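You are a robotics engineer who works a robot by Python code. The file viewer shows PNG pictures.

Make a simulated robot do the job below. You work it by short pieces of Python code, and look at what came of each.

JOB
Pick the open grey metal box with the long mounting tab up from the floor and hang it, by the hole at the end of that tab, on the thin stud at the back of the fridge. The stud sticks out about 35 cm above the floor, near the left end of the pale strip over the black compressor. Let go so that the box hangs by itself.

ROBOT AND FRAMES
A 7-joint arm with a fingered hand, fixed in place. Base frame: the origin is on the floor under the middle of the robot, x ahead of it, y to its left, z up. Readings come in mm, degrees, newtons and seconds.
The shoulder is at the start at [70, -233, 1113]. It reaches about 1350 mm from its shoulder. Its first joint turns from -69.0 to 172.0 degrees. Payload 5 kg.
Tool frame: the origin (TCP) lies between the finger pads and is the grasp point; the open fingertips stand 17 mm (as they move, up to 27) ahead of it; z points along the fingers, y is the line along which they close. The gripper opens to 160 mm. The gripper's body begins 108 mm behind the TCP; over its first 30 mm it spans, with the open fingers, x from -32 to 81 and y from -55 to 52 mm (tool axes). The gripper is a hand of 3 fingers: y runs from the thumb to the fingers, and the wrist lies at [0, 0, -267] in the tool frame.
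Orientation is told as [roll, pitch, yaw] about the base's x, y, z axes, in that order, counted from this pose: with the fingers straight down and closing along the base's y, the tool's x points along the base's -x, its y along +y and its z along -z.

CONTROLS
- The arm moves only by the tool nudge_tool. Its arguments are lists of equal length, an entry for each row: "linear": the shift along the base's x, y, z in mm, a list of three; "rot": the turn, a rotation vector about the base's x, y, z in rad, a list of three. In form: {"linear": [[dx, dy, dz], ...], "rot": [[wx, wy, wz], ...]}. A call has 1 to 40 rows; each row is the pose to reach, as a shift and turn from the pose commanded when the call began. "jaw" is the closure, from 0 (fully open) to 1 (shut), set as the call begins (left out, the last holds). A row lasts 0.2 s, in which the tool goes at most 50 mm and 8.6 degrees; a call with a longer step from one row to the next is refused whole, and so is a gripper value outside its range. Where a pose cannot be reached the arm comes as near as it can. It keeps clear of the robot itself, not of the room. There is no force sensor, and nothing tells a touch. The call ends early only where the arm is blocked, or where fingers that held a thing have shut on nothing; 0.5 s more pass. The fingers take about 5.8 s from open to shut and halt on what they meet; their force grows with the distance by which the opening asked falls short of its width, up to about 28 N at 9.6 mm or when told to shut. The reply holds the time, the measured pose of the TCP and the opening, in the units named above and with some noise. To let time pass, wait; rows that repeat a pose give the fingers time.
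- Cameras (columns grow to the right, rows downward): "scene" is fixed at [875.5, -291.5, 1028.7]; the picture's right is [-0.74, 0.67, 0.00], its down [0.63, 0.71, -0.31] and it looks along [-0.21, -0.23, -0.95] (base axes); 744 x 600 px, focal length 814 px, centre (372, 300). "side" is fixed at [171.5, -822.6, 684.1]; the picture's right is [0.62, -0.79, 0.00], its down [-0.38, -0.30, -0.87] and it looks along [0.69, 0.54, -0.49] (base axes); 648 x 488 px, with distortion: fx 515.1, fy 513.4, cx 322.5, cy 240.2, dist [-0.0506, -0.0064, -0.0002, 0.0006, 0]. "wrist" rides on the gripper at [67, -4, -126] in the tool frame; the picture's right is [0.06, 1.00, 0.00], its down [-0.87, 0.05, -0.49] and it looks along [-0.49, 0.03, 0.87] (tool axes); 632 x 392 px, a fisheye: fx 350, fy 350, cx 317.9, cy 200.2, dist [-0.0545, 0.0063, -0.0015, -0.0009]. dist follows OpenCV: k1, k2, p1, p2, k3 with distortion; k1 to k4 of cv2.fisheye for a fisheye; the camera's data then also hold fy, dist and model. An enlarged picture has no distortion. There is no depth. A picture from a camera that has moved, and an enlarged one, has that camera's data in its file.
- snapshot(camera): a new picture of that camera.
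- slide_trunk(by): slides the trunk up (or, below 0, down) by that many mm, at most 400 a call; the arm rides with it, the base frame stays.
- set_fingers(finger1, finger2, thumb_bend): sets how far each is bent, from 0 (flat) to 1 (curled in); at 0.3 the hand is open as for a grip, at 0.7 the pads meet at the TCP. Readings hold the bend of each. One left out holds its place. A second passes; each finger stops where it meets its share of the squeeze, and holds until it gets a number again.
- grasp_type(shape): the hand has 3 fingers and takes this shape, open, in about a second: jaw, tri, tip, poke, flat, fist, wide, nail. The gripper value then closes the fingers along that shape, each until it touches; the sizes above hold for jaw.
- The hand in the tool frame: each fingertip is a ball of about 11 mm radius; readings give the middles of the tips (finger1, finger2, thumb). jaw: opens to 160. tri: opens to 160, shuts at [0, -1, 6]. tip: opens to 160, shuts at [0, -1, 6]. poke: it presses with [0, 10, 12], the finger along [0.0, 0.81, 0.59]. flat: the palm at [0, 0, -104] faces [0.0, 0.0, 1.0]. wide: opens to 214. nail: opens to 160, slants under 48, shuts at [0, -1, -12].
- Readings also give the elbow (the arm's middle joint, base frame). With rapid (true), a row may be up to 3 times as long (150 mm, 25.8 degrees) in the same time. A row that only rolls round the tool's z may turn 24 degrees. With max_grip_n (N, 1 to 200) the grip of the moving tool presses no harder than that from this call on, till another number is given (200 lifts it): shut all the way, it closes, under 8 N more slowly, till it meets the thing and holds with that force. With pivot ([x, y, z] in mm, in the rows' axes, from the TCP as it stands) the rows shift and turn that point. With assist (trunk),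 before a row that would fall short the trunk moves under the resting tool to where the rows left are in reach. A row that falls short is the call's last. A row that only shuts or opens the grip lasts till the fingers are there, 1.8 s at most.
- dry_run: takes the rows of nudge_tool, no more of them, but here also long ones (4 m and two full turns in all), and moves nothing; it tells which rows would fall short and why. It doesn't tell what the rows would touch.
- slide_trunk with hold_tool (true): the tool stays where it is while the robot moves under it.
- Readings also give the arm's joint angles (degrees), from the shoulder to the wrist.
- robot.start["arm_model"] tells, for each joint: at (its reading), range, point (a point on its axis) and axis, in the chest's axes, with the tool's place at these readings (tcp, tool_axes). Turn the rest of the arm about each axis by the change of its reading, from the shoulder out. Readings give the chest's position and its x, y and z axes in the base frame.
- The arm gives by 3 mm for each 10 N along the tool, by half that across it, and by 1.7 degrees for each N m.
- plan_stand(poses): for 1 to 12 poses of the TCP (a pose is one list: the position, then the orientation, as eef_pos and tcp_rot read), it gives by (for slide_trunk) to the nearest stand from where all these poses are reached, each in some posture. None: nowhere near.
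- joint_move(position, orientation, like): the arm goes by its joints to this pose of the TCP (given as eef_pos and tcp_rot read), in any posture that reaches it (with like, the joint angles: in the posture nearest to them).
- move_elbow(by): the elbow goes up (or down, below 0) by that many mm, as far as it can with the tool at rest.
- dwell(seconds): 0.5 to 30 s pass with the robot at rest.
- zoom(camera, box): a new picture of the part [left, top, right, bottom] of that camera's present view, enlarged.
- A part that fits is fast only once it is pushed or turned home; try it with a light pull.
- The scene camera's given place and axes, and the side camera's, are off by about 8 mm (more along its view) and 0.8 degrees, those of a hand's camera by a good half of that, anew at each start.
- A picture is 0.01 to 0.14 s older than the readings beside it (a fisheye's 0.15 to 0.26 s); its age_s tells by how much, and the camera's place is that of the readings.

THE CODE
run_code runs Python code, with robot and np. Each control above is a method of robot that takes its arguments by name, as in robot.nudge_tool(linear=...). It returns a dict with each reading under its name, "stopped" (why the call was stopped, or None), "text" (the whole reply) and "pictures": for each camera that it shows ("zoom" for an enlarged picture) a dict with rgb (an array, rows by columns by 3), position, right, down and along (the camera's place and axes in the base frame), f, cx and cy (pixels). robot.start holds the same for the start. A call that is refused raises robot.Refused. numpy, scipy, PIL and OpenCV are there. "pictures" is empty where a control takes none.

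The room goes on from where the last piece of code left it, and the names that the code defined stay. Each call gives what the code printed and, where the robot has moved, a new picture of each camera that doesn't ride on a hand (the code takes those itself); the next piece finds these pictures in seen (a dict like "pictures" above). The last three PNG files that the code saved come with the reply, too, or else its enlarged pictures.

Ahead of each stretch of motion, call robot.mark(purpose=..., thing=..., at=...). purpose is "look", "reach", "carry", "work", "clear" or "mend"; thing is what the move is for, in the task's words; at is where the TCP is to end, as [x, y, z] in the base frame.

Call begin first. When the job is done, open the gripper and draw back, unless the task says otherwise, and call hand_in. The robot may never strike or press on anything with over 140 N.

Request:
begin()

```text
The code runs in /workdir/runs/start0.
clock: 0.0
eef_pos: [629.2, -430.8, 468.1]
tcp_rot: [0.2, 0.0, 0.1]
grip_width: 159.9
shape: jaw
bend: [0.3, 0.3, 0.3]
fingertips: [[15.7, 90.0, 7.1], [-15.3, 90.8, 7.2], [1.4, -92.4, 5.4]]
joint angles: [6.9, 0.6, 21.5, 107.8, -4.9, -114.3, -106.9]
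elbow: [171.3, -251.2, 560.9]
trunk travel left (down, up): [-503.0, 437.0]
chest position: [2.6, -3.9, 1111.8]
chest axes: [[1.0, -0.0002, -0.0027], [0.0002, 1.0, 0.0032], [0.0027, -0.0032, 1.0]]
at 0 s; pictures: scene, side
```

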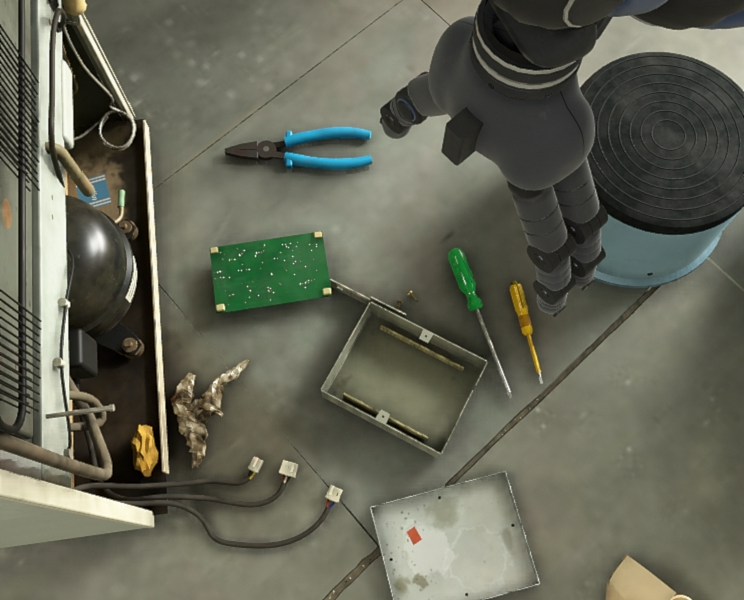

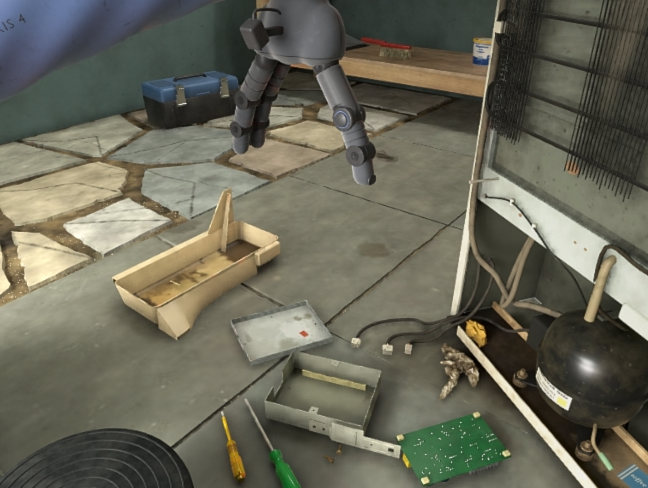

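```python
from PIL import Image
import cv2, json
print(robot.start.keys())
print(robot.start['arm_model'])
for k,v in robot.start['pictures'].items():
    print(k,{a:b for a,b in v.items() if a!='rgb'})
Z={}
def zm(name,cam,box):
    r=robot.zoom(camera=cam,box=box)
    p=r['pictures']['zoom']; Z[name]=p
    Image.fromarray(p['rgb']).save(name+'.png')
    print(name,p['rgb'].shape,{a:b for a,b in p.items() if a!='rgb'})
    return p
zm('sc_box','scene',[305,260,505,460])
zm('sd_box','side',[255,340,415,480])
r=robot.snapshot(camera='wrist'); W0=r['pictures']['wrist']; Image.fromarray(W0['rgb']).save('w0.png'); print({a:b for a,b in W0.items() if a!='rgb'})
```

```text
dict_keys(['stopped', 'text', 'clock', 'eef_pos', 'tcp_rot', 'grip_width', 'shape', 'bend', 'fingertips', 'joint angles', 'elbow', 'trunk travel left (down, up)', 'chest position', 'chest axes', 'pictures', 'arm_model'])
{'at': [6.88, 0.59, 21.45, 107.77, -4.92, -114.33, -106.9], 'range': [[-66.0, 170.0], [-23.0, 147.0], [-147.0, 147.0], [2.0, 144.0], [-84.0, 84.0], [-115.0, 115.0], [-172.0, 172.0]], 'point': [[67.0, -141.8, 1.2], [67.0, -229.7, 1.4], [87.6, -231.9, -165.8], [170.6, -251.0, -551.4], [542.7, -401.5, -409.2], [624.7, -426.3, -369.9], [624.9, -426.5, -424.9]], 'axis': [[0.0, -1.0, 0.0032], [-0.9925, -0.0004, -0.1225], [0.1225, -0.0134, -0.9924], [-0.3642, -0.9308, -0.0324], [0.3984, -0.1242, -0.9088], [-0.2907, -0.9568, 0.0034], [0.0045, -0.0049, -1.0]], 'slides': [False, False, False, False, False, False, False], 'tcp': [625.9, -427.6, -636.6], 'tool_axes': [[-1.0, 0.0, -0.0045], [0.0, 1.0, -0.0049], [0.0045, -0.0049, -1.0]]}
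scene {'position': array([ 875.5, -291.5, 1028.7]), 'right': array([-0.7438,  0.6684,  0.    ]), 'down': array([ 0.6349,  0.7066, -0.3125]), 'along': array([-0.2088, -0.2324, -0.9499]), 'f': 814.5, 'cx': 372.0, 'cy': 300.0, 'age_s': 0.085}
wrist {'position': array([ 561.2, -435.3,  597.6]), 'right': array([-0.0616,  0.9981,  0.0026]), 'down': array([0.8693, 0.0524, 0.4914]), 'along': array([ 0.4903,  0.0325, -0.871 ]), 'f': 350.0, 'cx': 317.9, 'cy': 200.2, 'fy': 350.0, 'dist': array([-0.0545,  0.0063, -0.0015, -0.0009]), 'model': 'fisheye', 'age_s': 0.194}
side {'position': array([ 171.5, -822.6,  684.1]), 'right': array([ 0.6159, -0.7878,  0.    ]), 'down': array([-0.3832, -0.2996, -0.8737]), 'along': array([ 0.6883,  0.5382, -0.4864]), 'f': 515.1, 'cx': 322.5, 'cy': 240.2, 'fy': 513.4, 'dist': array([-0.0506, -0.0064, -0.0002,  0.0006,  0.    ]), 'model': 'radial', 'age_s': 0.085}
sc_box (600, 744, 3) {'position': array([ 875.5, -291.5, 1028.7]), 'right': array([-0.7438,  0.6684,  0.    ]), 'down': array([ 0.6349,  0.7066, -0.3125]), 'along': array([-0.2088, -0.2324, -0.9499]), 'f': 2443.5, 'cx': 273.0, 'cy': 120.0, 'age_s': 0.085}
sd_box (488, 648, 3) {'position': array([ 171.5, -822.6,  684.1]), 'right': array([ 0.6159, -0.7878,  0.    ]), 'down': array([-0.3832, -0.2996, -0.8737]), 'along': array([ 0.6883,  0.5382, -0.4864]), 'f': 1749.7, 'cx': 281.1, 'cy': -340.9, 'age_s': 0.085}
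{'position': array([ 561.2, -435.3,  597.6]), 'right': array([-0.0616,  0.9981,  0.0026]), 'down': array([0.8693, 0.0524, 0.4914]), 'along': array([ 0.4903,  0.0325, -0.871 ]), 'f': 350.0, 'cx': 317.9, 'cy': 200.2, 'fy': 350.0, 'dist': array([-0.0545,  0.0063, -0.0015, -0.0009]), 'model': 'fisheye', 'age_s': 0.194}
at 0 s; pictures: sc_box.png, sd_box.png, w0.png
```

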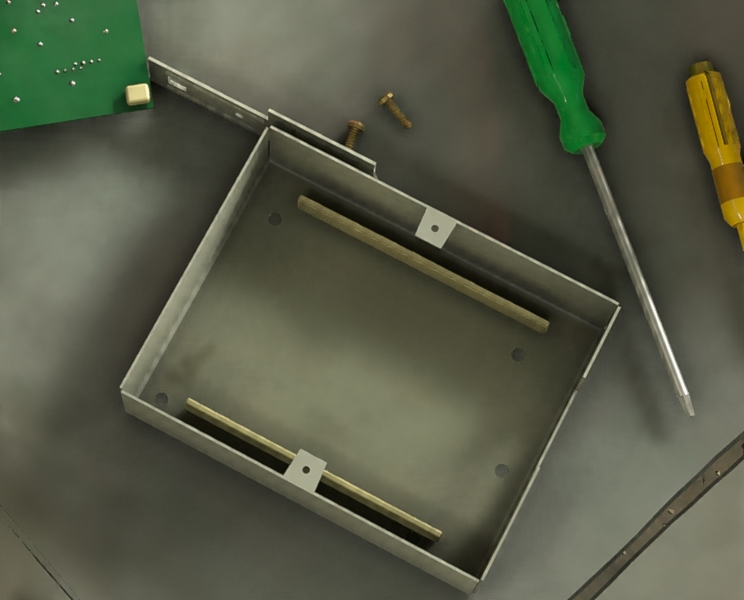

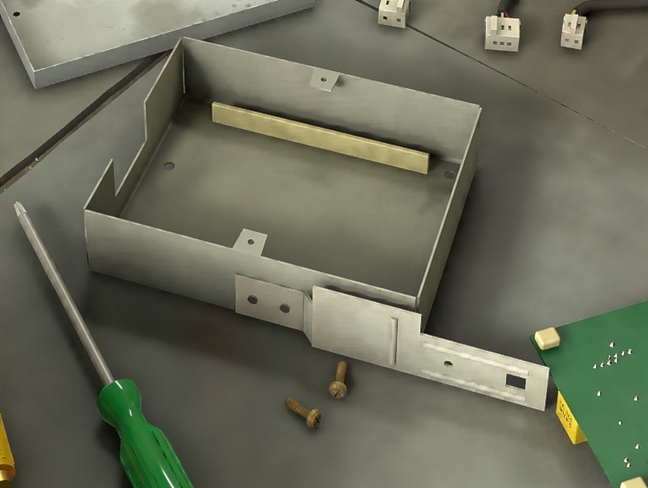

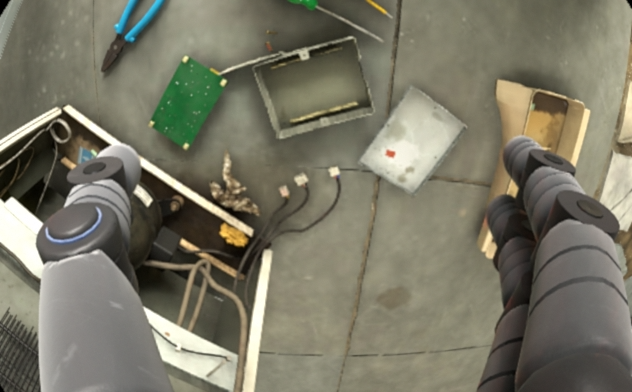

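```python
zm('sc_stud','scene',[20,360,140,460])
zm('sd_stud','side',[450,145,540,225])
zm('sd_tab','side',[320,405,410,475])
```

```text
sc_stud (600, 744, 3) {'position': array([ 875.5, -291.5, 1028.7]), 'right': array([-0.7438,  0.6684,  0.    ]), 'down': array([ 0.6349,  0.7066, -0.3125]), 'along': array([-0.2088, -0.2324, -0.9499]), 'f': 4887.0, 'cx': 2124.0, 'cy': -360.0, 'age_s': 0.085}
sd_stud (488, 648, 3) {'position': array([ 171.5, -822.6,  684.1]), 'right': array([ 0.6159, -0.7878,  0.    ]), 'down': array([-0.3832, -0.2996, -0.8737]), 'along': array([ 0.6883,  0.5382, -0.4864]), 'f': 3093.0, 'cx': -719.8, 'cy': 579.6, 'age_s': 0.085}
sd_tab (488, 648, 3) {'position': array([ 171.5, -822.6,  684.1]), 'right': array([ 0.6159, -0.7878,  0.    ]), 'down': array([-0.3832, -0.2996, -0.8737]), 'along': array([ 0.6883,  0.5382, -0.4864]), 'f': 3472.3, 'cx': 34.2, 'cy': -1121.0, 'age_s': 0.085}
at 0 s; pictures: sc_stud.png, sd_stud.png, sd_tab.png
```

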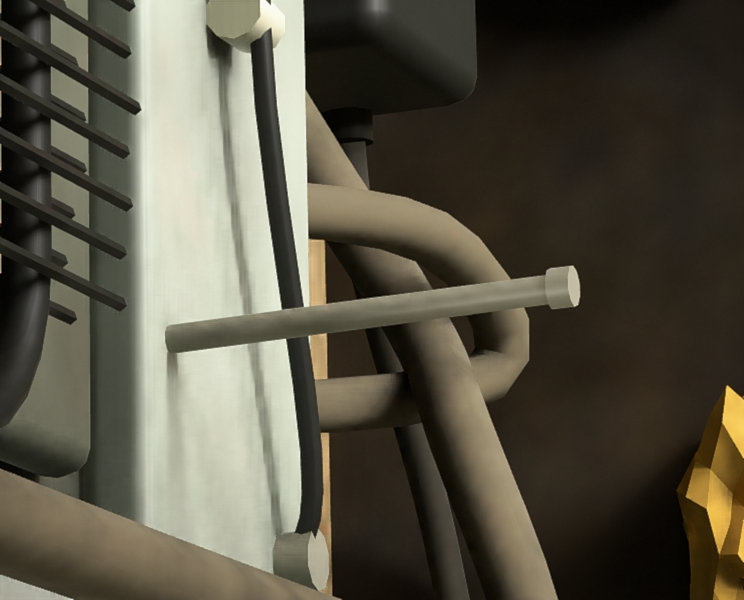

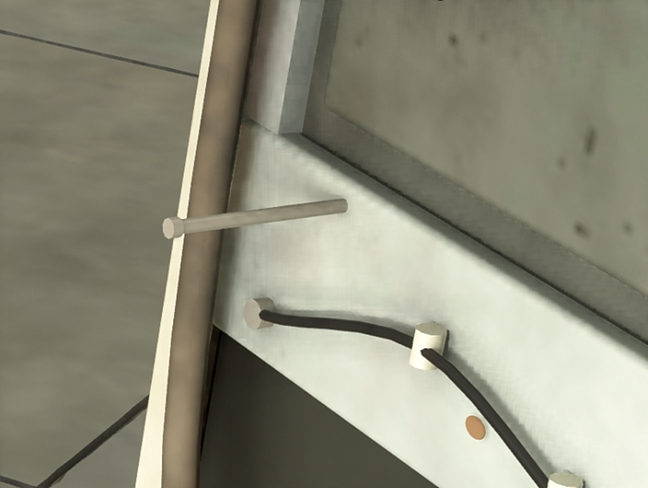

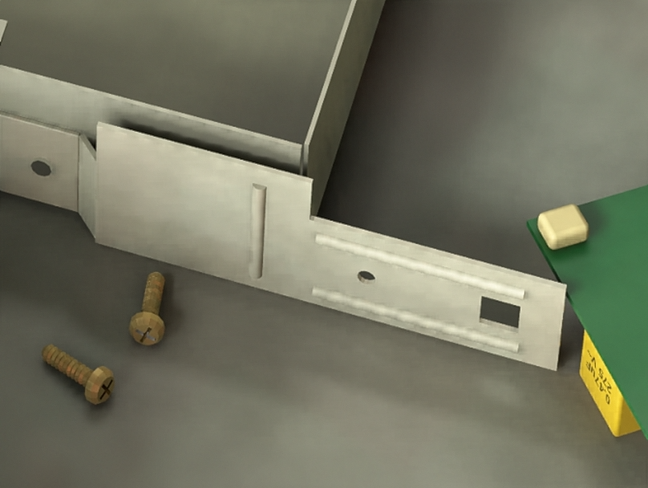

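```python
def ray(p,u,v):
    if p.get('model')=='fisheye':
        K=np.array([[p['f'],0,p['cx']],[0,p['fy'],p['cy']],[0,0,1.]])
        x,y=cv2.fisheye.undistortPoints(np.array([[[u,v]]],float),K,np.array(p['dist'],float))[0,0]
    elif p.get('model')=='radial':
        K=np.array([[p['f'],0,p['cx']],[0,p['fy'],p['cy']],[0,0,1.]])
        x,y=cv2.undistortPoints(np.array([[[u,v]]],float),K,np.array(p['dist'],float))[0,0]
    else:
        x=(u-p['cx'])/p['f']; y=(v-p['cy'])/p['f']
    d=p['right']*x+p['down']*y+p['along']
    return np.array(p['position'],float), d/np.linalg.norm(d)
def tri(rs):
    A=np.zeros((3,3));b=np.zeros(3)
    for o,d in rs:
        M=np.eye(3)-np.outer(d,d);A+=M;b+=M@o
    X=np.linalg.solve(A,b)
    return X,[np.linalg.norm(np.cross(X-o,d)) for o,d in rs]
def onz(p,u,v,z):
    o,d=ray(p,u,v); return o+d*(z-o[2])/d[2]
np.set_printoptions(precision=2,suppress=True,linewidth=150)
pairs={'A(tab corner)':((269,127),(417,298)),'B':((619,306),(85,209)),'C':((478,580),(182,38)),'D':((121,388),(481,106)),
'tabend_top':((149,58),(549,367)),'hole':((177,84),(516,381)),'ear1':((435,229),(250,241)),'ear2':((306,470),(324,79)),'sdtip':((691,414),(17,203))}
for k,(a,b) in pairs.items():
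    print(k,*tri([ray(Z['sc_box'],*a),ray(Z['sd_box'],*b)]))
for k,(a,b) in {'tip':((573,286),(169,228)),'root':((169,339),(345,205))}.items():
    print(k,*tri([ray(Z['sc_stud'],*a),ray(Z['sd_stud'],*b)]))
zm('w_box','wrist',[205,15,385,150])
zm('sd_fr','side',[400,120,648,400])
zm('sc_fr','scene',[0,280,280,560])
```

```text
A(tab corner) [ 656.94 -529.53   32.93] [np.float64(5.340670056411942), np.float64(5.340670056412001)]
B [ 600.39 -373.01   34.7 ] [np.float64(5.612135816076389), np.float64(5.612135816076387)]
C [ 722.54 -329.82   35.31] [np.float64(5.608836226797525), np.float64(5.608836226797661)]
D [ 779.11 -486.05   34.97] [np.float64(4.597203379762667), np.float64(4.597203379762592)]
tabend_top [ 672.05 -591.82   18.8 ] [np.float64(5.180316927899798), np.float64(5.1803169278998755)]
hole [ 667.6  -578.66    3.56] [np.float64(5.487849426292585), np.float64(5.4878494262925175)]
ear1 [ 634.87 -448.6    34.25] [np.float64(5.674425631249467), np.float64(5.6744256312495835)]
ear2 [ 744.76 -409.62   34.98] [np.float64(4.918139951841479), np.float64(4.918139951841545)]
sdtip [ 602.06 -321.49    3.94] [np.float64(5.803551707502727), np.float64(5.80355170750275)]
tip [ 950.11 -528.51  353.69] [np.float64(2.236303102279185), np.float64(2.2363031022793556)]
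root [ 996.41 -560.22  353.62] [np.float64(1.966692164084046), np.float64(1.9666921640841224)]
w_box (632, 632, 3) {'position': array([ 561.2, -435.3,  597.6]), 'right': array([-0.06,  1.  ,  0.  ]), 'down': array([0.87, 0.05, 0.49]), 'along': array([ 0.49,  0.03, -0.87]), 'f': 1050.2, 'cx': 401.0, 'cy': 720.8, 'age_s': 0.194}
sd_fr (488, 648, 3) {'position': array([ 171.5, -822.6,  684.1]), 'right': array([ 0.62, -0.79,  0.  ]), 'down': array([-0.38, -0.3 , -0.87]), 'along': array([ 0.69,  0.54, -0.49]), 'f': 870.4, 'cx': 60.0, 'cy': 208.7, 'age_s': 0.085}
sc_fr (600, 744, 3) {'position': array([ 875.5, -291.5, 1028.7]), 'right': array([-0.74,  0.67,  0.  ]), 'down': array([ 0.63,  0.71, -0.31]), 'along': array([-0.21, -0.23, -0.95]), 'f': 1745.3, 'cx': 797.1, 'cy': 42.9, 'age_s': 0.085}
at 0 s; pictures: w_box.png, sd_fr.png, sc_fr.png
```

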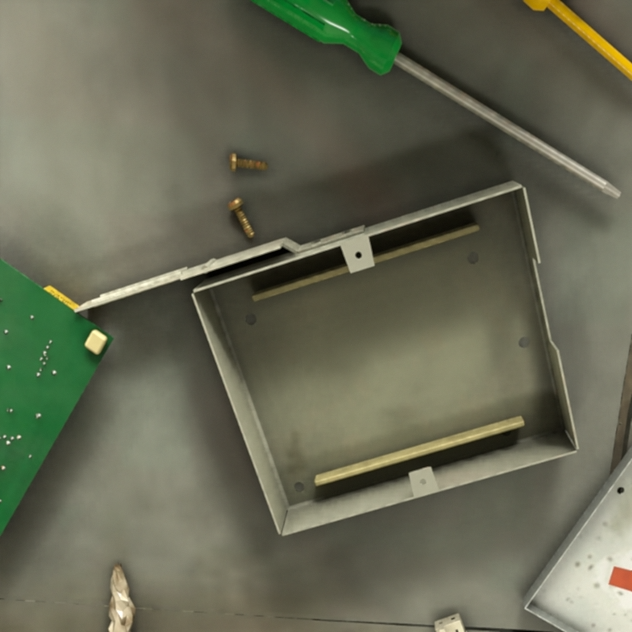

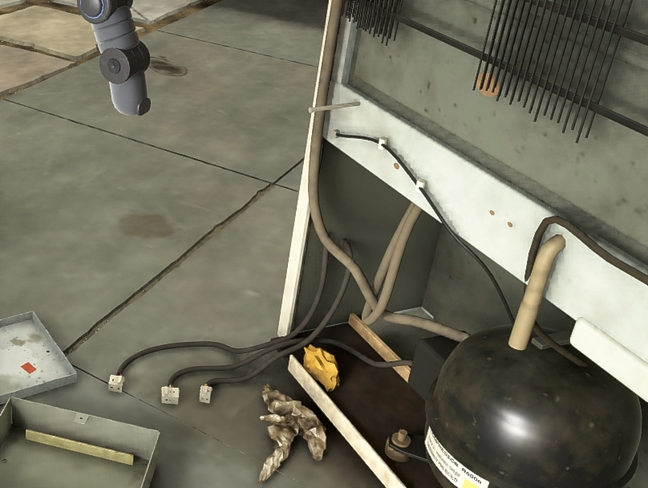

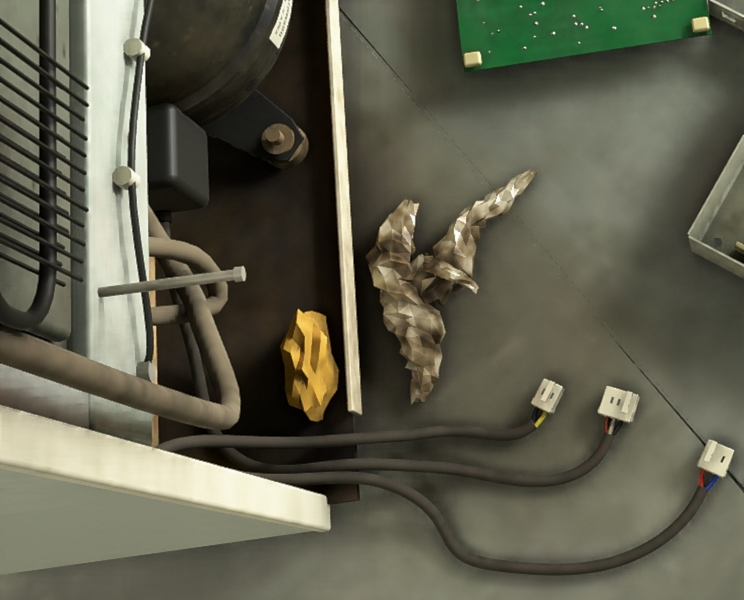

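```python
zm('w_stud','wrist',[150,300,270,392])
zm('w_con','wrist',[200,140,360,260])
zm('w_pcb','wrist',[90,10,240,160])
```

```text
w_stud (632, 632, 3) {'position': array([ 561.2, -435.3,  597.6]), 'right': array([-0.06,  1.  ,  0.  ]), 'down': array([0.87, 0.05, 0.49]), 'along': array([ 0.49,  0.03, -0.87]), 'f': 1342.1, 'cx': 823.1, 'cy': -353.6, 'age_s': 0.194}
w_con (632, 632, 3) {'position': array([ 561.2, -435.3,  597.6]), 'right': array([-0.06,  1.  ,  0.  ]), 'down': array([0.87, 0.05, 0.49]), 'along': array([ 0.49,  0.03, -0.87]), 'f': 1318.4, 'cx': 470.5, 'cy': 316.7, 'age_s': 0.194}
w_pcb (632, 632, 3) {'position': array([ 561.2, -435.3,  597.6]), 'right': array([-0.06,  1.  ,  0.  ]), 'down': array([0.87, 0.05, 0.49]), 'along': array([ 0.49,  0.03, -0.87]), 'f': 894.7, 'cx': 836.1, 'cy': 717.5, 'age_s': 0.194}
at 0 s; pictures: w_stud.png, w_con.png, w_pcb.png
```

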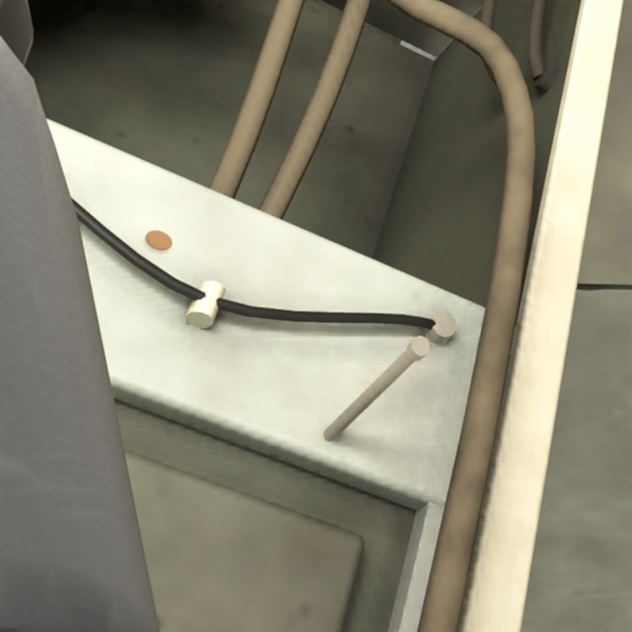

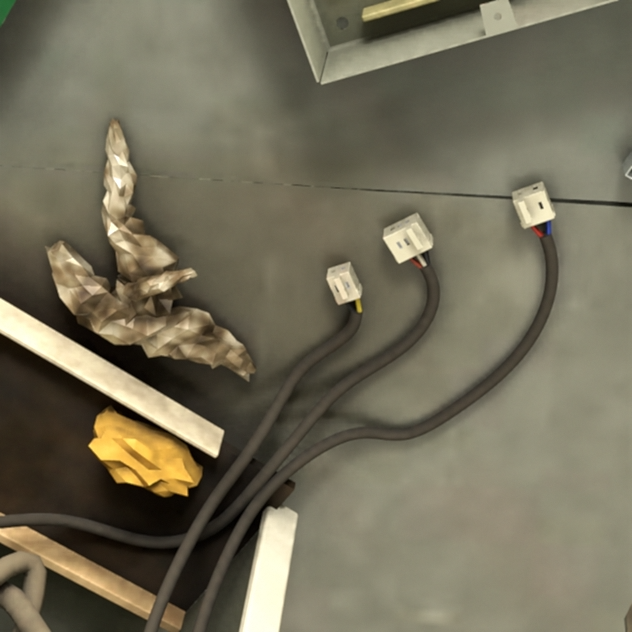

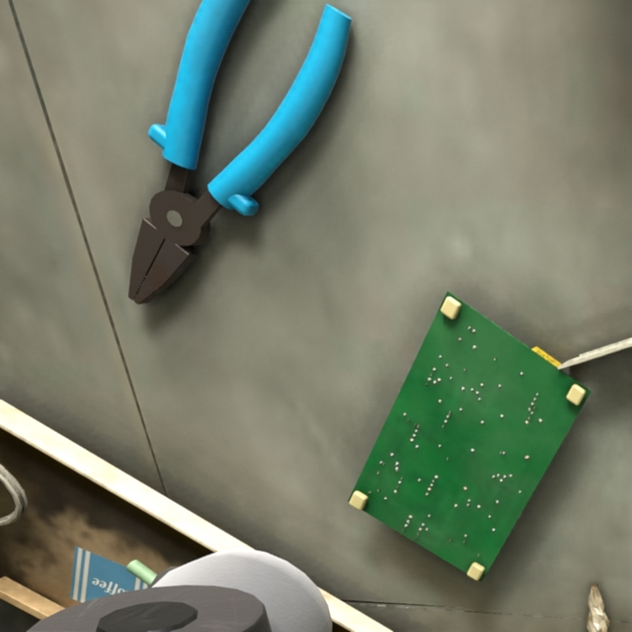

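```python
zm('sc_pcb','scene',[195,110,395,320])
zm('sd_pcb','side',[390,390,520,488])
zm('w_lid','wrist',[345,70,480,205])
```

```text
sc_pcb (600, 744, 3) {'position': array([ 875.5, -291.5, 1028.7]), 'right': array([-0.74,  0.67,  0.  ]), 'down': array([ 0.63,  0.71, -0.31]), 'along': array([-0.21, -0.23, -0.95]), 'f': 2327.1, 'cx': 592.0, 'cy': 542.9, 'age_s': 0.085}
sd_pcb (488, 648, 3) {'position': array([ 171.5, -822.6,  684.1]), 'right': array([ 0.62, -0.79,  0.  ]), 'down': array([-0.38, -0.3 , -0.87]), 'along': array([ 0.69,  0.54, -0.49]), 'f': 2442.8, 'cx': -315.0, 'cy': -716.8, 'age_s': 0.085}
w_lid (632, 632, 3) {'position': array([ 561.2, -435.3,  597.6]), 'right': array([-0.06,  1.  ,  0.  ]), 'down': array([0.87, 0.05, 0.49]), 'along': array([ 0.49,  0.03, -0.87]), 'f': 1368.1, 'cx': -106.5, 'cy': 602.2, 'age_s': 0.194}
at 0 s; pictures: sc_pcb.png, sd_pcb.png, w_lid.png
```

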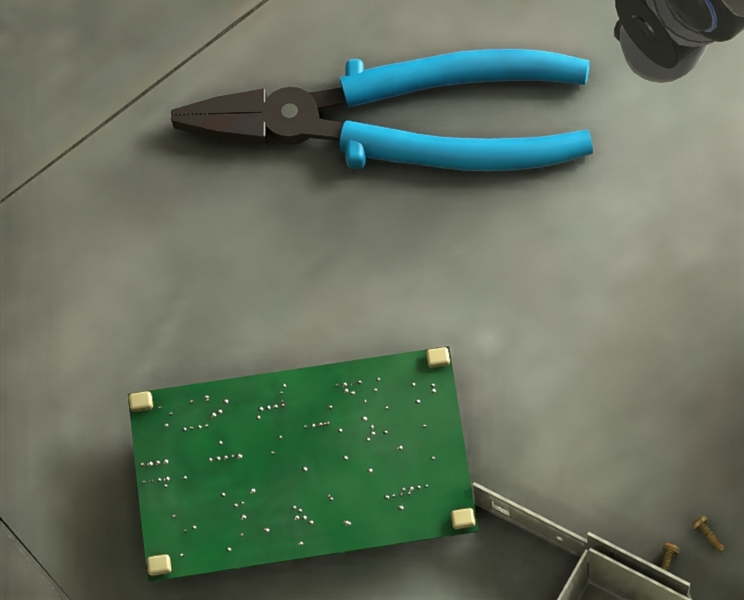

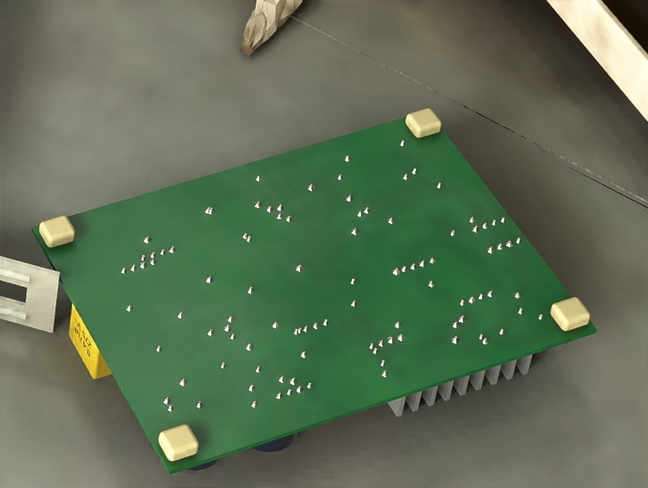

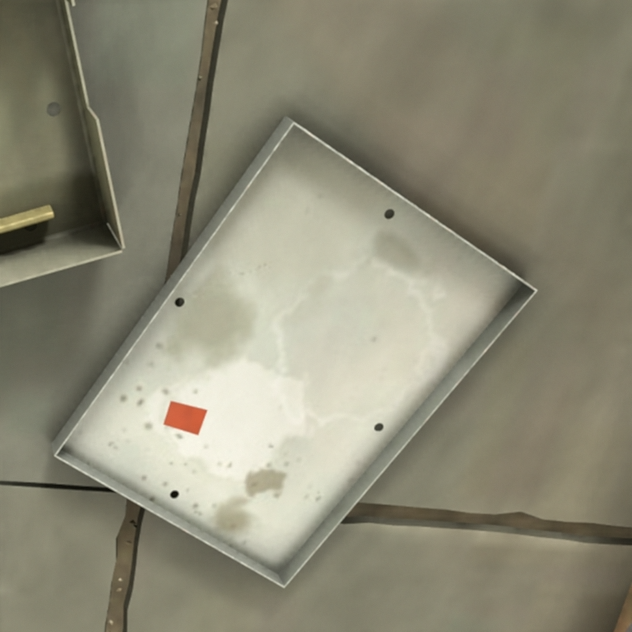

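```python
zm('sc_lid','scene',[360,450,560,600])
zm('sd_lid','side',[220,285,340,375])
zm('sd_hand','side',[200,20,420,195])
```

```text
sc_lid (600, 744, 3) {'position': array([ 875.5, -291.5, 1028.7]), 'right': array([-0.74,  0.67,  0.  ]), 'down': array([ 0.63,  0.71, -0.31]), 'along': array([-0.21, -0.23, -0.95]), 'f': 3029.9, 'cx': 44.6, 'cy': -516.0, 'age_s': 0.085}
sd_lid (488, 648, 3) {'position': array([ 171.5, -822.6,  684.1]), 'right': array([ 0.62, -0.79,  0.  ]), 'down': array([-0.38, -0.3 , -0.87]), 'along': array([ 0.69,  0.54, -0.49]), 'f': 2756.8, 'cx': 552.9, 'cy': -240.7, 'age_s': 0.085}
sd_hand (488, 648, 3) {'position': array([ 171.5, -822.6,  684.1]), 'right': array([ 0.62, -0.79,  0.  ]), 'down': array([-0.38, -0.3 , -0.87]), 'along': array([ 0.69,  0.54, -0.49]), 'f': 1407.6, 'cx': 358.9, 'cy': 611.5, 'age_s': 0.085}
at 0 s; pictures: sc_lid.png, sd_lid.png, sd_hand.png
```

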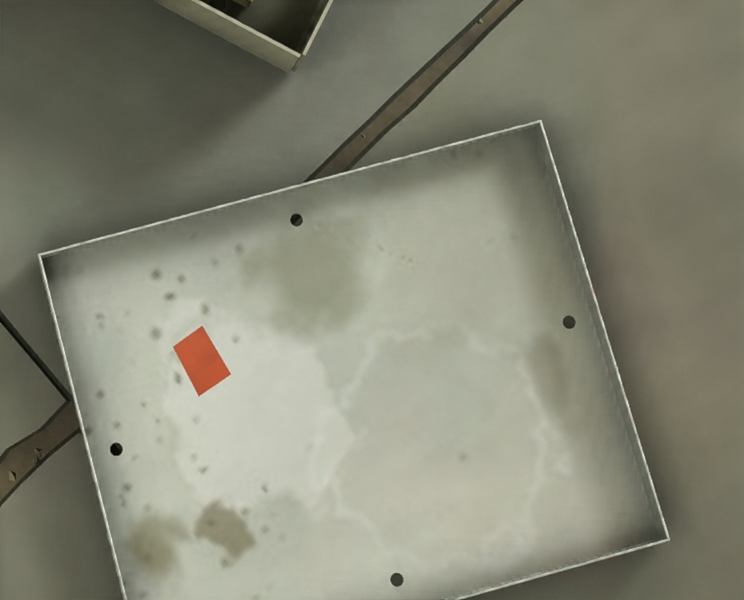

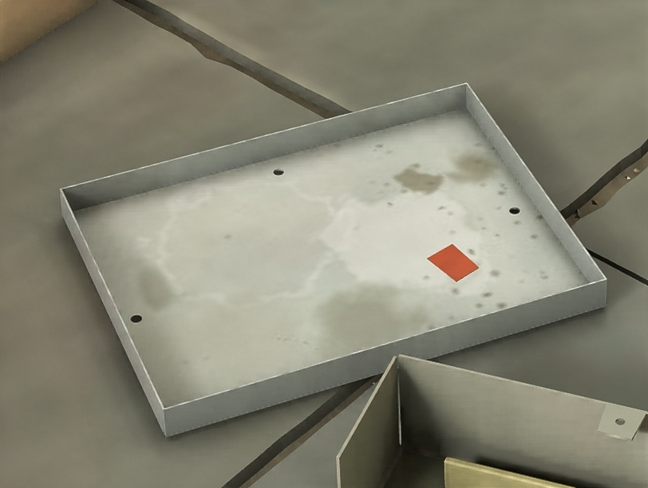

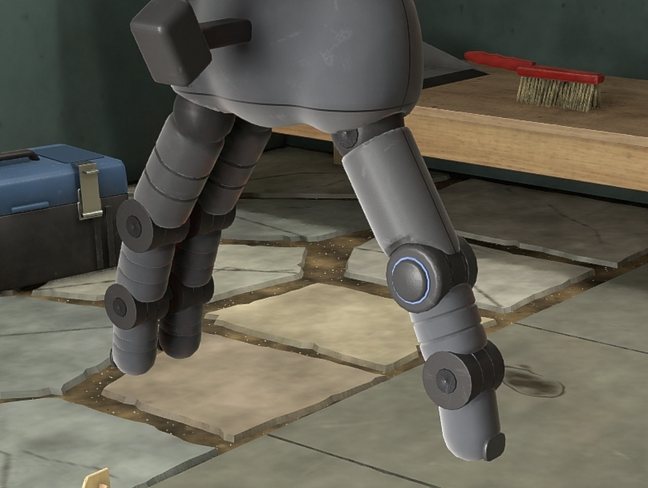

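```python
from scipy.spatial.transform import Rotation as Rot
from scipy.optimize import least_squares
def toolR(rpy): return Rot.from_euler('xyz',rpy,degrees=True).as_matrix()@np.diag([-1.,1,-1])
OBS={
'A':[('sc_box',269,127),('sd_box',417,298),('w_box',193,292)],
'B':[('sc_box',619,306),('sd_box',85,209),('w_box',523,186)],
'C':[('sc_box',478,580),('sd_box',182,38),('w_box',577,449)],
'D':[('sc_box',121,388),('sd_box',481,106),('w_box',281,534)],
'ear1':[('sc_box',435,229),('sd_box',250,241),('w_box',358,255)],
'ear2':[('sc_box',306,470),('sd_box',324,79),('w_box',423,482)],
'sdtip':[('sc_box',691,414),('sd_box',17,203),('w_box',618,193)],
'f1':[('sc_box',275,219),('w_box',251,319)],'f2':[('sc_box',518,355),('w_box',473,257)],
'f3':[('sc_box',502,471),('w_box',524,342),('sd_box',169,166)],'f4':[('sc_box',162,399),('w_box',299,487),('sd_box',450,175)],
'l1':[('sc_lid',296,220),('w_lid',179,302)],'l2':[('sc_lid',569,322),('w_lid',389,214),('sd_lid',136,318)],
'l3':[('sc_lid',397,579),('w_lid',379,427),('sd_lid',278,172)],'l4':[('sc_lid',116,449),('w_lid',174,494),('sd_lid',514,211)],
'lc1':[('sc_lid',39,255),('w_lid',55,456),('sd_lid',606,280)],'lc2':[('sc_lid',541,121),('w_lid',293,122),('sd_lid',164,408)],
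'lc3':[('sc_lid',668,540),('w_lid',536,291),('sd_lid',61,189)],'lc4':[('w_lid',284,586),('sd_lid',467,84)],
'p1':[('sc_pcb',437,356),('w_pcb',450,308),('sd_pcb',178,438)],'p2':[('sc_pcb',462,518),('w_pcb',576,395),('sd_pcb',56,227)],
'p3':[('sc_pcb',158,564),('w_pcb',475,572),('sd_pcb',424,119)],'p4':[('sc_pcb',140,401),('w_pcb',357,501),('sd_pcb',572,310)],
'plier':[('sc_pcb',289,110),('w_pcb',174,218)],
'tip':[('sc_stud',573,286),('sd_stud',169,228),('w_stud',420,346)],
'root':[('sc_stud',169,339),('sd_stud',344,205),('w_stud',329,435)],
'dot':[('sd_stud',475,427),('w_stud',159,240)],
'tabtop':[('sc_box',149,58),('sd_box',549,367),('w_box',77,310)],
}
ZFIX={k:1.3 for k in ['f1','f2','f3','f4','l1','l2','l3','l4']}
R0=toolR(robot.start['tcp_rot']);P0=np.array(robot.start['eef_pos'])
KNOWN=[(P0+R0@np.array(t),o) for t,o in zip([[15,91,6],[-15,91,6],[0,-92,5]],[('sd_hand',134,353),('sd_hand',180,337),('sd_hand',470,434)])]
CI={'sc':0,'sd':1,'w':2}
def cam(p,c):
    Rm=np.array([p['right'],p['down'],p['along']],float).T
    U,_,Vt=np.linalg.svd(Rm);Rm=U@Vt
    return np.array(p['position'])+Rm@c[:3], Rm@Rot.from_rotvec(np.radians(c[3:6])).as_matrix()
def proj(name,X,C=None):
    C=CAL if C is None else C
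    p=Z[name];o,Rm=cam(p,C[CI[name.split('_')[0]]])
    q=(np.asarray(X,float)-o)@Rm
    return np.stack([p['cx']+p['f']*q[...,0]/q[...,2],p['cy']+p['f']*q[...,1]/q[...,2]],-1)
def cray(name,u,v):
    p=Z[name];o,Rm=cam(p,CAL[CI[name.split('_')[0]]])
    d=Rm@np.array([(u-p['cx'])/p['f'],(v-p['cy'])/p['f'],1]);return o,d/np.linalg.norm(d)
def ctri(*obs): 
    X,e=tri([cray(*o) for o in obs]);return X,np.array(e)
def cplane(name,u,v,p0,nn):
    o,d=cray(name,u,v);return o+d*((np.array(p0)-o)@nn)/(d@nn)
def BA():
    global CAL,PT
    keys=list(OBS)
    X0=np.array([tri([ray(Z[n],u,v) for n,u,v in OBS[k]])[0] for k in keys])
    def res(x):
        C=x[:18].reshape(3,6);X=x[18:].reshape(-1,3);r=[]
        for k,Xi in zip(keys,X):
            for n,u,v in OBS[k]: r+=list((proj(n,Xi,C)-[u,v])/1.0)
            if k in ZFIX: r.append((Xi[2]-ZFIX[k])/0.7)
        for Xi,(n,u,v) in KNOWN: r+=list((proj(n,Xi,C)-[u,v])/3)
        r+=list((C/np.array([[5,5,8,.5,.5,.5],[5,5,8,.5,.5,.5],[3,3,4,.35,.35,.35]])).ravel())
        return np.array(r)
    s=least_squares(res,np.r_[np.zeros(18),X0.ravel()],loss='soft_l1',f_scale=2)
    CAL=s.x[:18].reshape(3,6);PT=dict(zip(keys,s.x[18:].reshape(-1,3)))
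    print(CAL,'rms',np.sqrt(np.mean(s.fun**2)))
    return s
s=BA()
for k in OBS: print(k,PT[k],np.array([proj(n,PT[k])-[u,v] for n,u,v in OBS[k]]).ravel())
for Xi,(n,u,v) in KNOWN: print(proj(n,Xi)-[u,v])
```

```text
[[ 2.9  -1.99  2.61  0.61  0.51  0.16]
 [-0.2  -0.9  -1.95 -0.29  0.   -0.34]
 [-4.64  1.86  7.42 -0.18  0.12  0.12]] rms 0.4179466722590249
A [ 643.79 -533.77   42.18] [-0.21  0.18 -0.15 -0.12 -0.16 -0.28]
B [ 588.41 -378.27   41.64] [-0.14 -0.11 -0.71  0.04 -0.28  0.37]
C [ 709.69 -335.52   41.19] [ 1.51  0.19  0.72  0.15 -0.82  0.53]
D [ 764.82 -490.62   42.95] [-0.1   0.2  -0.72  0.02 -0.76  0.12]
ear1 [ 622.36 -453.67   42.3 ] [-0.08 -0.17  0.47  0.01  0.61 -0.18]
ear2 [ 731.38 -414.91   42.08] [-0.2   0.12 -0.12 -0.18 -0.09 -0.34]
sdtip [ 590.   -327.24   10.58] [-0.04 -0.33 -0.61  0.21 -0.04  0.71]
f1 [ 661.01 -510.52    1.46] [-0.18  0.36 -0.13 -0.42]
f2 [ 624.16 -395.56    1.17] [ 0.19 -0.27  0.06  0.35]
f3 [ 664.21 -364.17    0.94] [-0.17 -0.32  0.12 -0.01 -0.17 -0.43]
f4 [ 750.57 -483.85    1.31] [-0.47  0.09  0.03 -0.58 -0.23 -0.22]
l1 [ 741.9  -299.22    1.31] [-0.17 -0.03  0.2  -0.11]
l2 [ 698.28 -215.62    1.43] [-0.11  0.05  0.3  -0.16  0.2   0.14]
l3 [ 795.24 -196.87    1.33] [ 0.28  0.06  0.03 -0.08  0.42  0.04]
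l4 [ 834.76 -286.14    1.38] [ 0.18 -0.05  0.52  0.04  0.58  0.21]
lc1 [ 813.12 -347.3    13.25] [-0.32  0.19 -0.15 -0.78 -0.11 -0.35]
lc2 [ 661.53 -267.97   13.65] [-0.74 -0.33  0.55  0.34 -0.57  0.17]
lc3 [ 724.48 -148.52   12.7 ] [ 0.03  0.07  0.09 -0.3   0.29 -0.07]
lc4 [ 874.93 -228.49   13.49] [-0.29  0.25 -0.33  0.05]
p1 [ 628.96 -653.97   29.99] [ 0.74  0.21  0.23 -0.25  0.66 -0.11]
p2 [ 672.77 -586.23   29.37] [ 0.98  0.14  0.17  0.05  0.73 -0.03]
p3 [ 789.12 -661.76   29.74] [ 0.15 -0.13  0.23  0.23  0.11  0.04]
p4 [ 745.6  -729.46   29.89] [-0.46 -0.58  0.52  0.22 -0.25  0.1 ]
plier [ 593.45 -806.86   15.43] [-0.   -0.01  0.01  0.  ]
tip [ 936.79 -531.34  356.38] [-0.06 -0.04 -0.01 -0.13  0.11 -0.16]
root [ 982.33 -562.58  356.51] [ 0.01  0.05 -0.11  0.1  -0.19  0.09]
dot [ 941.99 -620.43  321.57] [ 0.03 -0.05  0.02 -0.06]
tabtop [ 658.13 -595.27   29.11] [ 0.18  0.37 -0.98  0.24 -1.46  0.69]
[1.59 0.14]
[-0.26  0.49]
[0.46 0.53]
at 0 s; pictures: none, as the robot has not moved
```

```python
UP=np.array([0,0,1.])
def unit(v): v=np.array(v,float);return v/np.linalg.norm(v)
OUT=unit((PT['tip']-PT['root'])*[1,1,0]);RT=np.cross(UP,OUT)
def fr(X): return (np.asarray(X)-PT['root'])@np.array([OUT,RT,UP]).T
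print('OUT',OUT,np.degrees(np.arctan2(OUT[1],OUT[0])),'RT',RT,fr(PT['tip']),fr(PT['dot']))
u=unit(((PT['A']-PT['B'])+(PT['D']-PT['C']))*[1,1,0]);n=np.cross(UP,u)
A0=PT['A']*[1,1,0]
def bx(X): return (np.asarray(X)-A0)@np.array([u,n,UP]).T
print('u',u,np.degrees(np.arctan2(n[1],n[0])))
for k in ['A','B','C','D','ear1','ear2','tabtop','p2','p1','sdtip','lc1','lc2']: print(k,bx(PT[k]))
# tab plane
X,e=ctri(('sc_box',269,110),('sd_tab',312,179));print('tab step',bx(X),e)
X,e=ctri(('sc_box',375,162),('sd_tab',98,123));print('tab start',bx(X),e)
for nm,uv in {'h1':(481,295),'h2':(520,304),'h3':(518,328),'h4':(479,318),'endtop':(566,285),'endbot':(557,370),'step':(311,217),'startbot':(95,241),'small':(366,276)}.items():
    print(nm,bx(cplane('sd_tab',*uv,A0-7.6*n,n)))
print('pcb corner',bx(ctri(('sc_pcb',477,532),('sd_pcb',32,229),('w_pcb',591,392))[0]), bx(ctri(('sc_pcb',449,346),('sd_pcb',169,471),('w_pcb',447,292))[0]))
# strip
for nm,o in {'lowL':('sd_stud',214,325),'lowR':('sd_stud',420,486),'low2':('w_stud',49,120),'low3':('w_stud',484,307),'top':('sd_stud',310,140),'top2':('sd_stud',646,352),'lowfar':('sd_fr',515,318)}.items():
    print(nm,fr(cplane(*o,PT['root'],OUT)))
for nm,o in {'cableend':[('sd_stud',255,314),('w_stud',445,324)],'clip':[('sd_stud',429,329),('w_stud',201,320),('sc_fr',123,177)],
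 'panelfoot':[('sc_fr',328,530),('sd_fr',279,334),('w_con',297,513)],'railend':[('sc_fr',354,412),('w_con',220,443),('sd_fr',291,356)],
 'pipebend':[('sd_fr',316,215),('w_stud',520,110),('sc_fr',228,410)],'comp pipe':[('sd_fr',518,345),('sc_fr',(88-372)*1745.3/814.5+797.1,(190-300)*1745.3/814.5+42.9)]}.items():
    X,e=ctri(*o);print(nm,fr(X),X,e)
# fingers
for nm,uv,xt in [('th base',(347,138),12),('th mid',(412,278),20),('th dist',(448,380),15),('th tip',(470,434),0),('f base',(200,118),15),('f mid',(133,226),30),('f dist',(119,306),30),('f tip',(134,353),15)]:
    X=cplane('sd_hand',*uv,P0+R0[:,0]*xt,R0[:,0]);print(nm,(X-P0)@R0)
zm('sc_hand','scene',[360,0,700,330])
zm('sd_fr2','side',[440,0,648,200])
zm('w_fr','wrist',[100,190,300,392])
```

```text
OUT [-0.82  0.57 -0.  ] 145.54839719582225 RT [-0.57 -0.82  0.  ] [55.23  0.   -0.14] [  0.54  70.53 -34.94]
u [ 0.34 -0.94  0.  ] 19.585431994385846
A [ 0.    0.   42.18]
B [-165.07   -0.05   41.64]
C [-164.69  128.54   41.19]
D [ -0.08 128.5   42.95]
ear1 [-82.65   6.66  42.3 ]
ear2 [-82.63 122.37  42.08]
tabtop [62.75 -7.11 29.11]
p2 [59.14  9.72 29.37]
p1 [108.27 -54.26  29.99]
sdtip [-212.61   18.56   10.58]
lc1 [-118.93  222.04   13.25]
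lc2 [-244.48  105.82   13.65]
tab step [ 3.84 -7.21 40.98] [0.08 0.08]
tab start [-46.88  -7.94  41.16] [0.05 0.05]
h1 [44.64 -7.6  18.75]
h2 [53.59 -7.6  19.35]
h3 [53.73 -7.6  11.26]
h4 [44.72 -7.6  10.96]
endtop [63.27 -7.6  29.67]
endbot [63.53 -7.6   0.93]
step [ 4.34 -7.6  28.96]
startbot [-47.18  -7.6    0.45]
small [18.05 -7.6  14.43]
pcb corner [51.34 10.99 23.96] [107.39 -62.62  25.74]
lowL [ -0.   -49.39 -58.26]
lowR [ -0.    53.75 -61.05]
low2 [  0.   116.76 -57.01]
low3 [ -0.   -39.66 -58.35]
top [  0.   -19.83  11.8 ]
top2 [  0.   122.66  10.29]
lowfar [  0.   241.84 -90.15]
cableend [  3.91 -25.66 -44.  ] [ 993.62 -539.2   312.51] [0.24 0.24]
clip [  4.35  49.74 -15.07] [ 950.6  -601.13  341.44] [0.13 0.23 0.16]
panelfoot [   1.62  -69.97 -336.44] [1020.58 -503.96   20.08] [0.34 1.26 1.14]
railend [  23.66   -9.1  -320.66] [ 967.96 -541.69   35.85] [0.97 3.44 2.84]
pipebend [   6.29  -30.4  -139.68] [ 994.34 -533.95  216.83] [2.57 3.62 1.64]
comp pipe [   8.32  259.33 -102.32] [ 828.77 -771.71  254.19] [0.41 0.41]
th base [  12.    -35.33 -108.78]
th mid [ 20.   -74.29 -62.19]
th dist [ 15.   -89.77 -22.6 ]
th tip [ -0.   -91.76   4.82]
f base [  15.     41.14 -107.74]
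f mid [ 30.    70.45 -60.78]
f dist [ 30.    83.52 -22.17]
f tip [15.   92.1   6.17]
sc_hand (600, 744, 3) {'position': array([ 875.5, -291.5, 1028.7]), 'right': array([-0.74,  0.67,  0.  ]), 'down': array([ 0.63,  0.71, -0.31]), 'along': array([-0.21, -0.23, -0.95]), 'f': 1480.9, 'cx': 84.7, 'cy': 545.5, 'age_s': 0.085}
sd_fr2 (488, 648, 3) {'position': array([ 171.5, -822.6,  684.1]), 'right': array([ 0.62, -0.79,  0.  ]), 'down': array([-0.38, -0.3 , -0.87]), 'along': array([ 0.69,  0.54, -0.49]), 'f': 1199.8, 'cx': -162.4, 'cy': 581.7, 'age_s': 0.085}
w_fr (632, 632, 3) {'position': array([ 561.2, -435.3,  597.6]), 'right': array([-0.06,  1.  ,  0.  ]), 'down': array([0.87, 0.05, 0.49]), 'along': array([ 0.49,  0.03, -0.87]), 'f': 766.7, 'cx': 671.2, 'cy': 33.6, 'age_s': 0.194}
at 0 s; pictures: sc_hand.png, sd_fr2.png, w_fr.png
```

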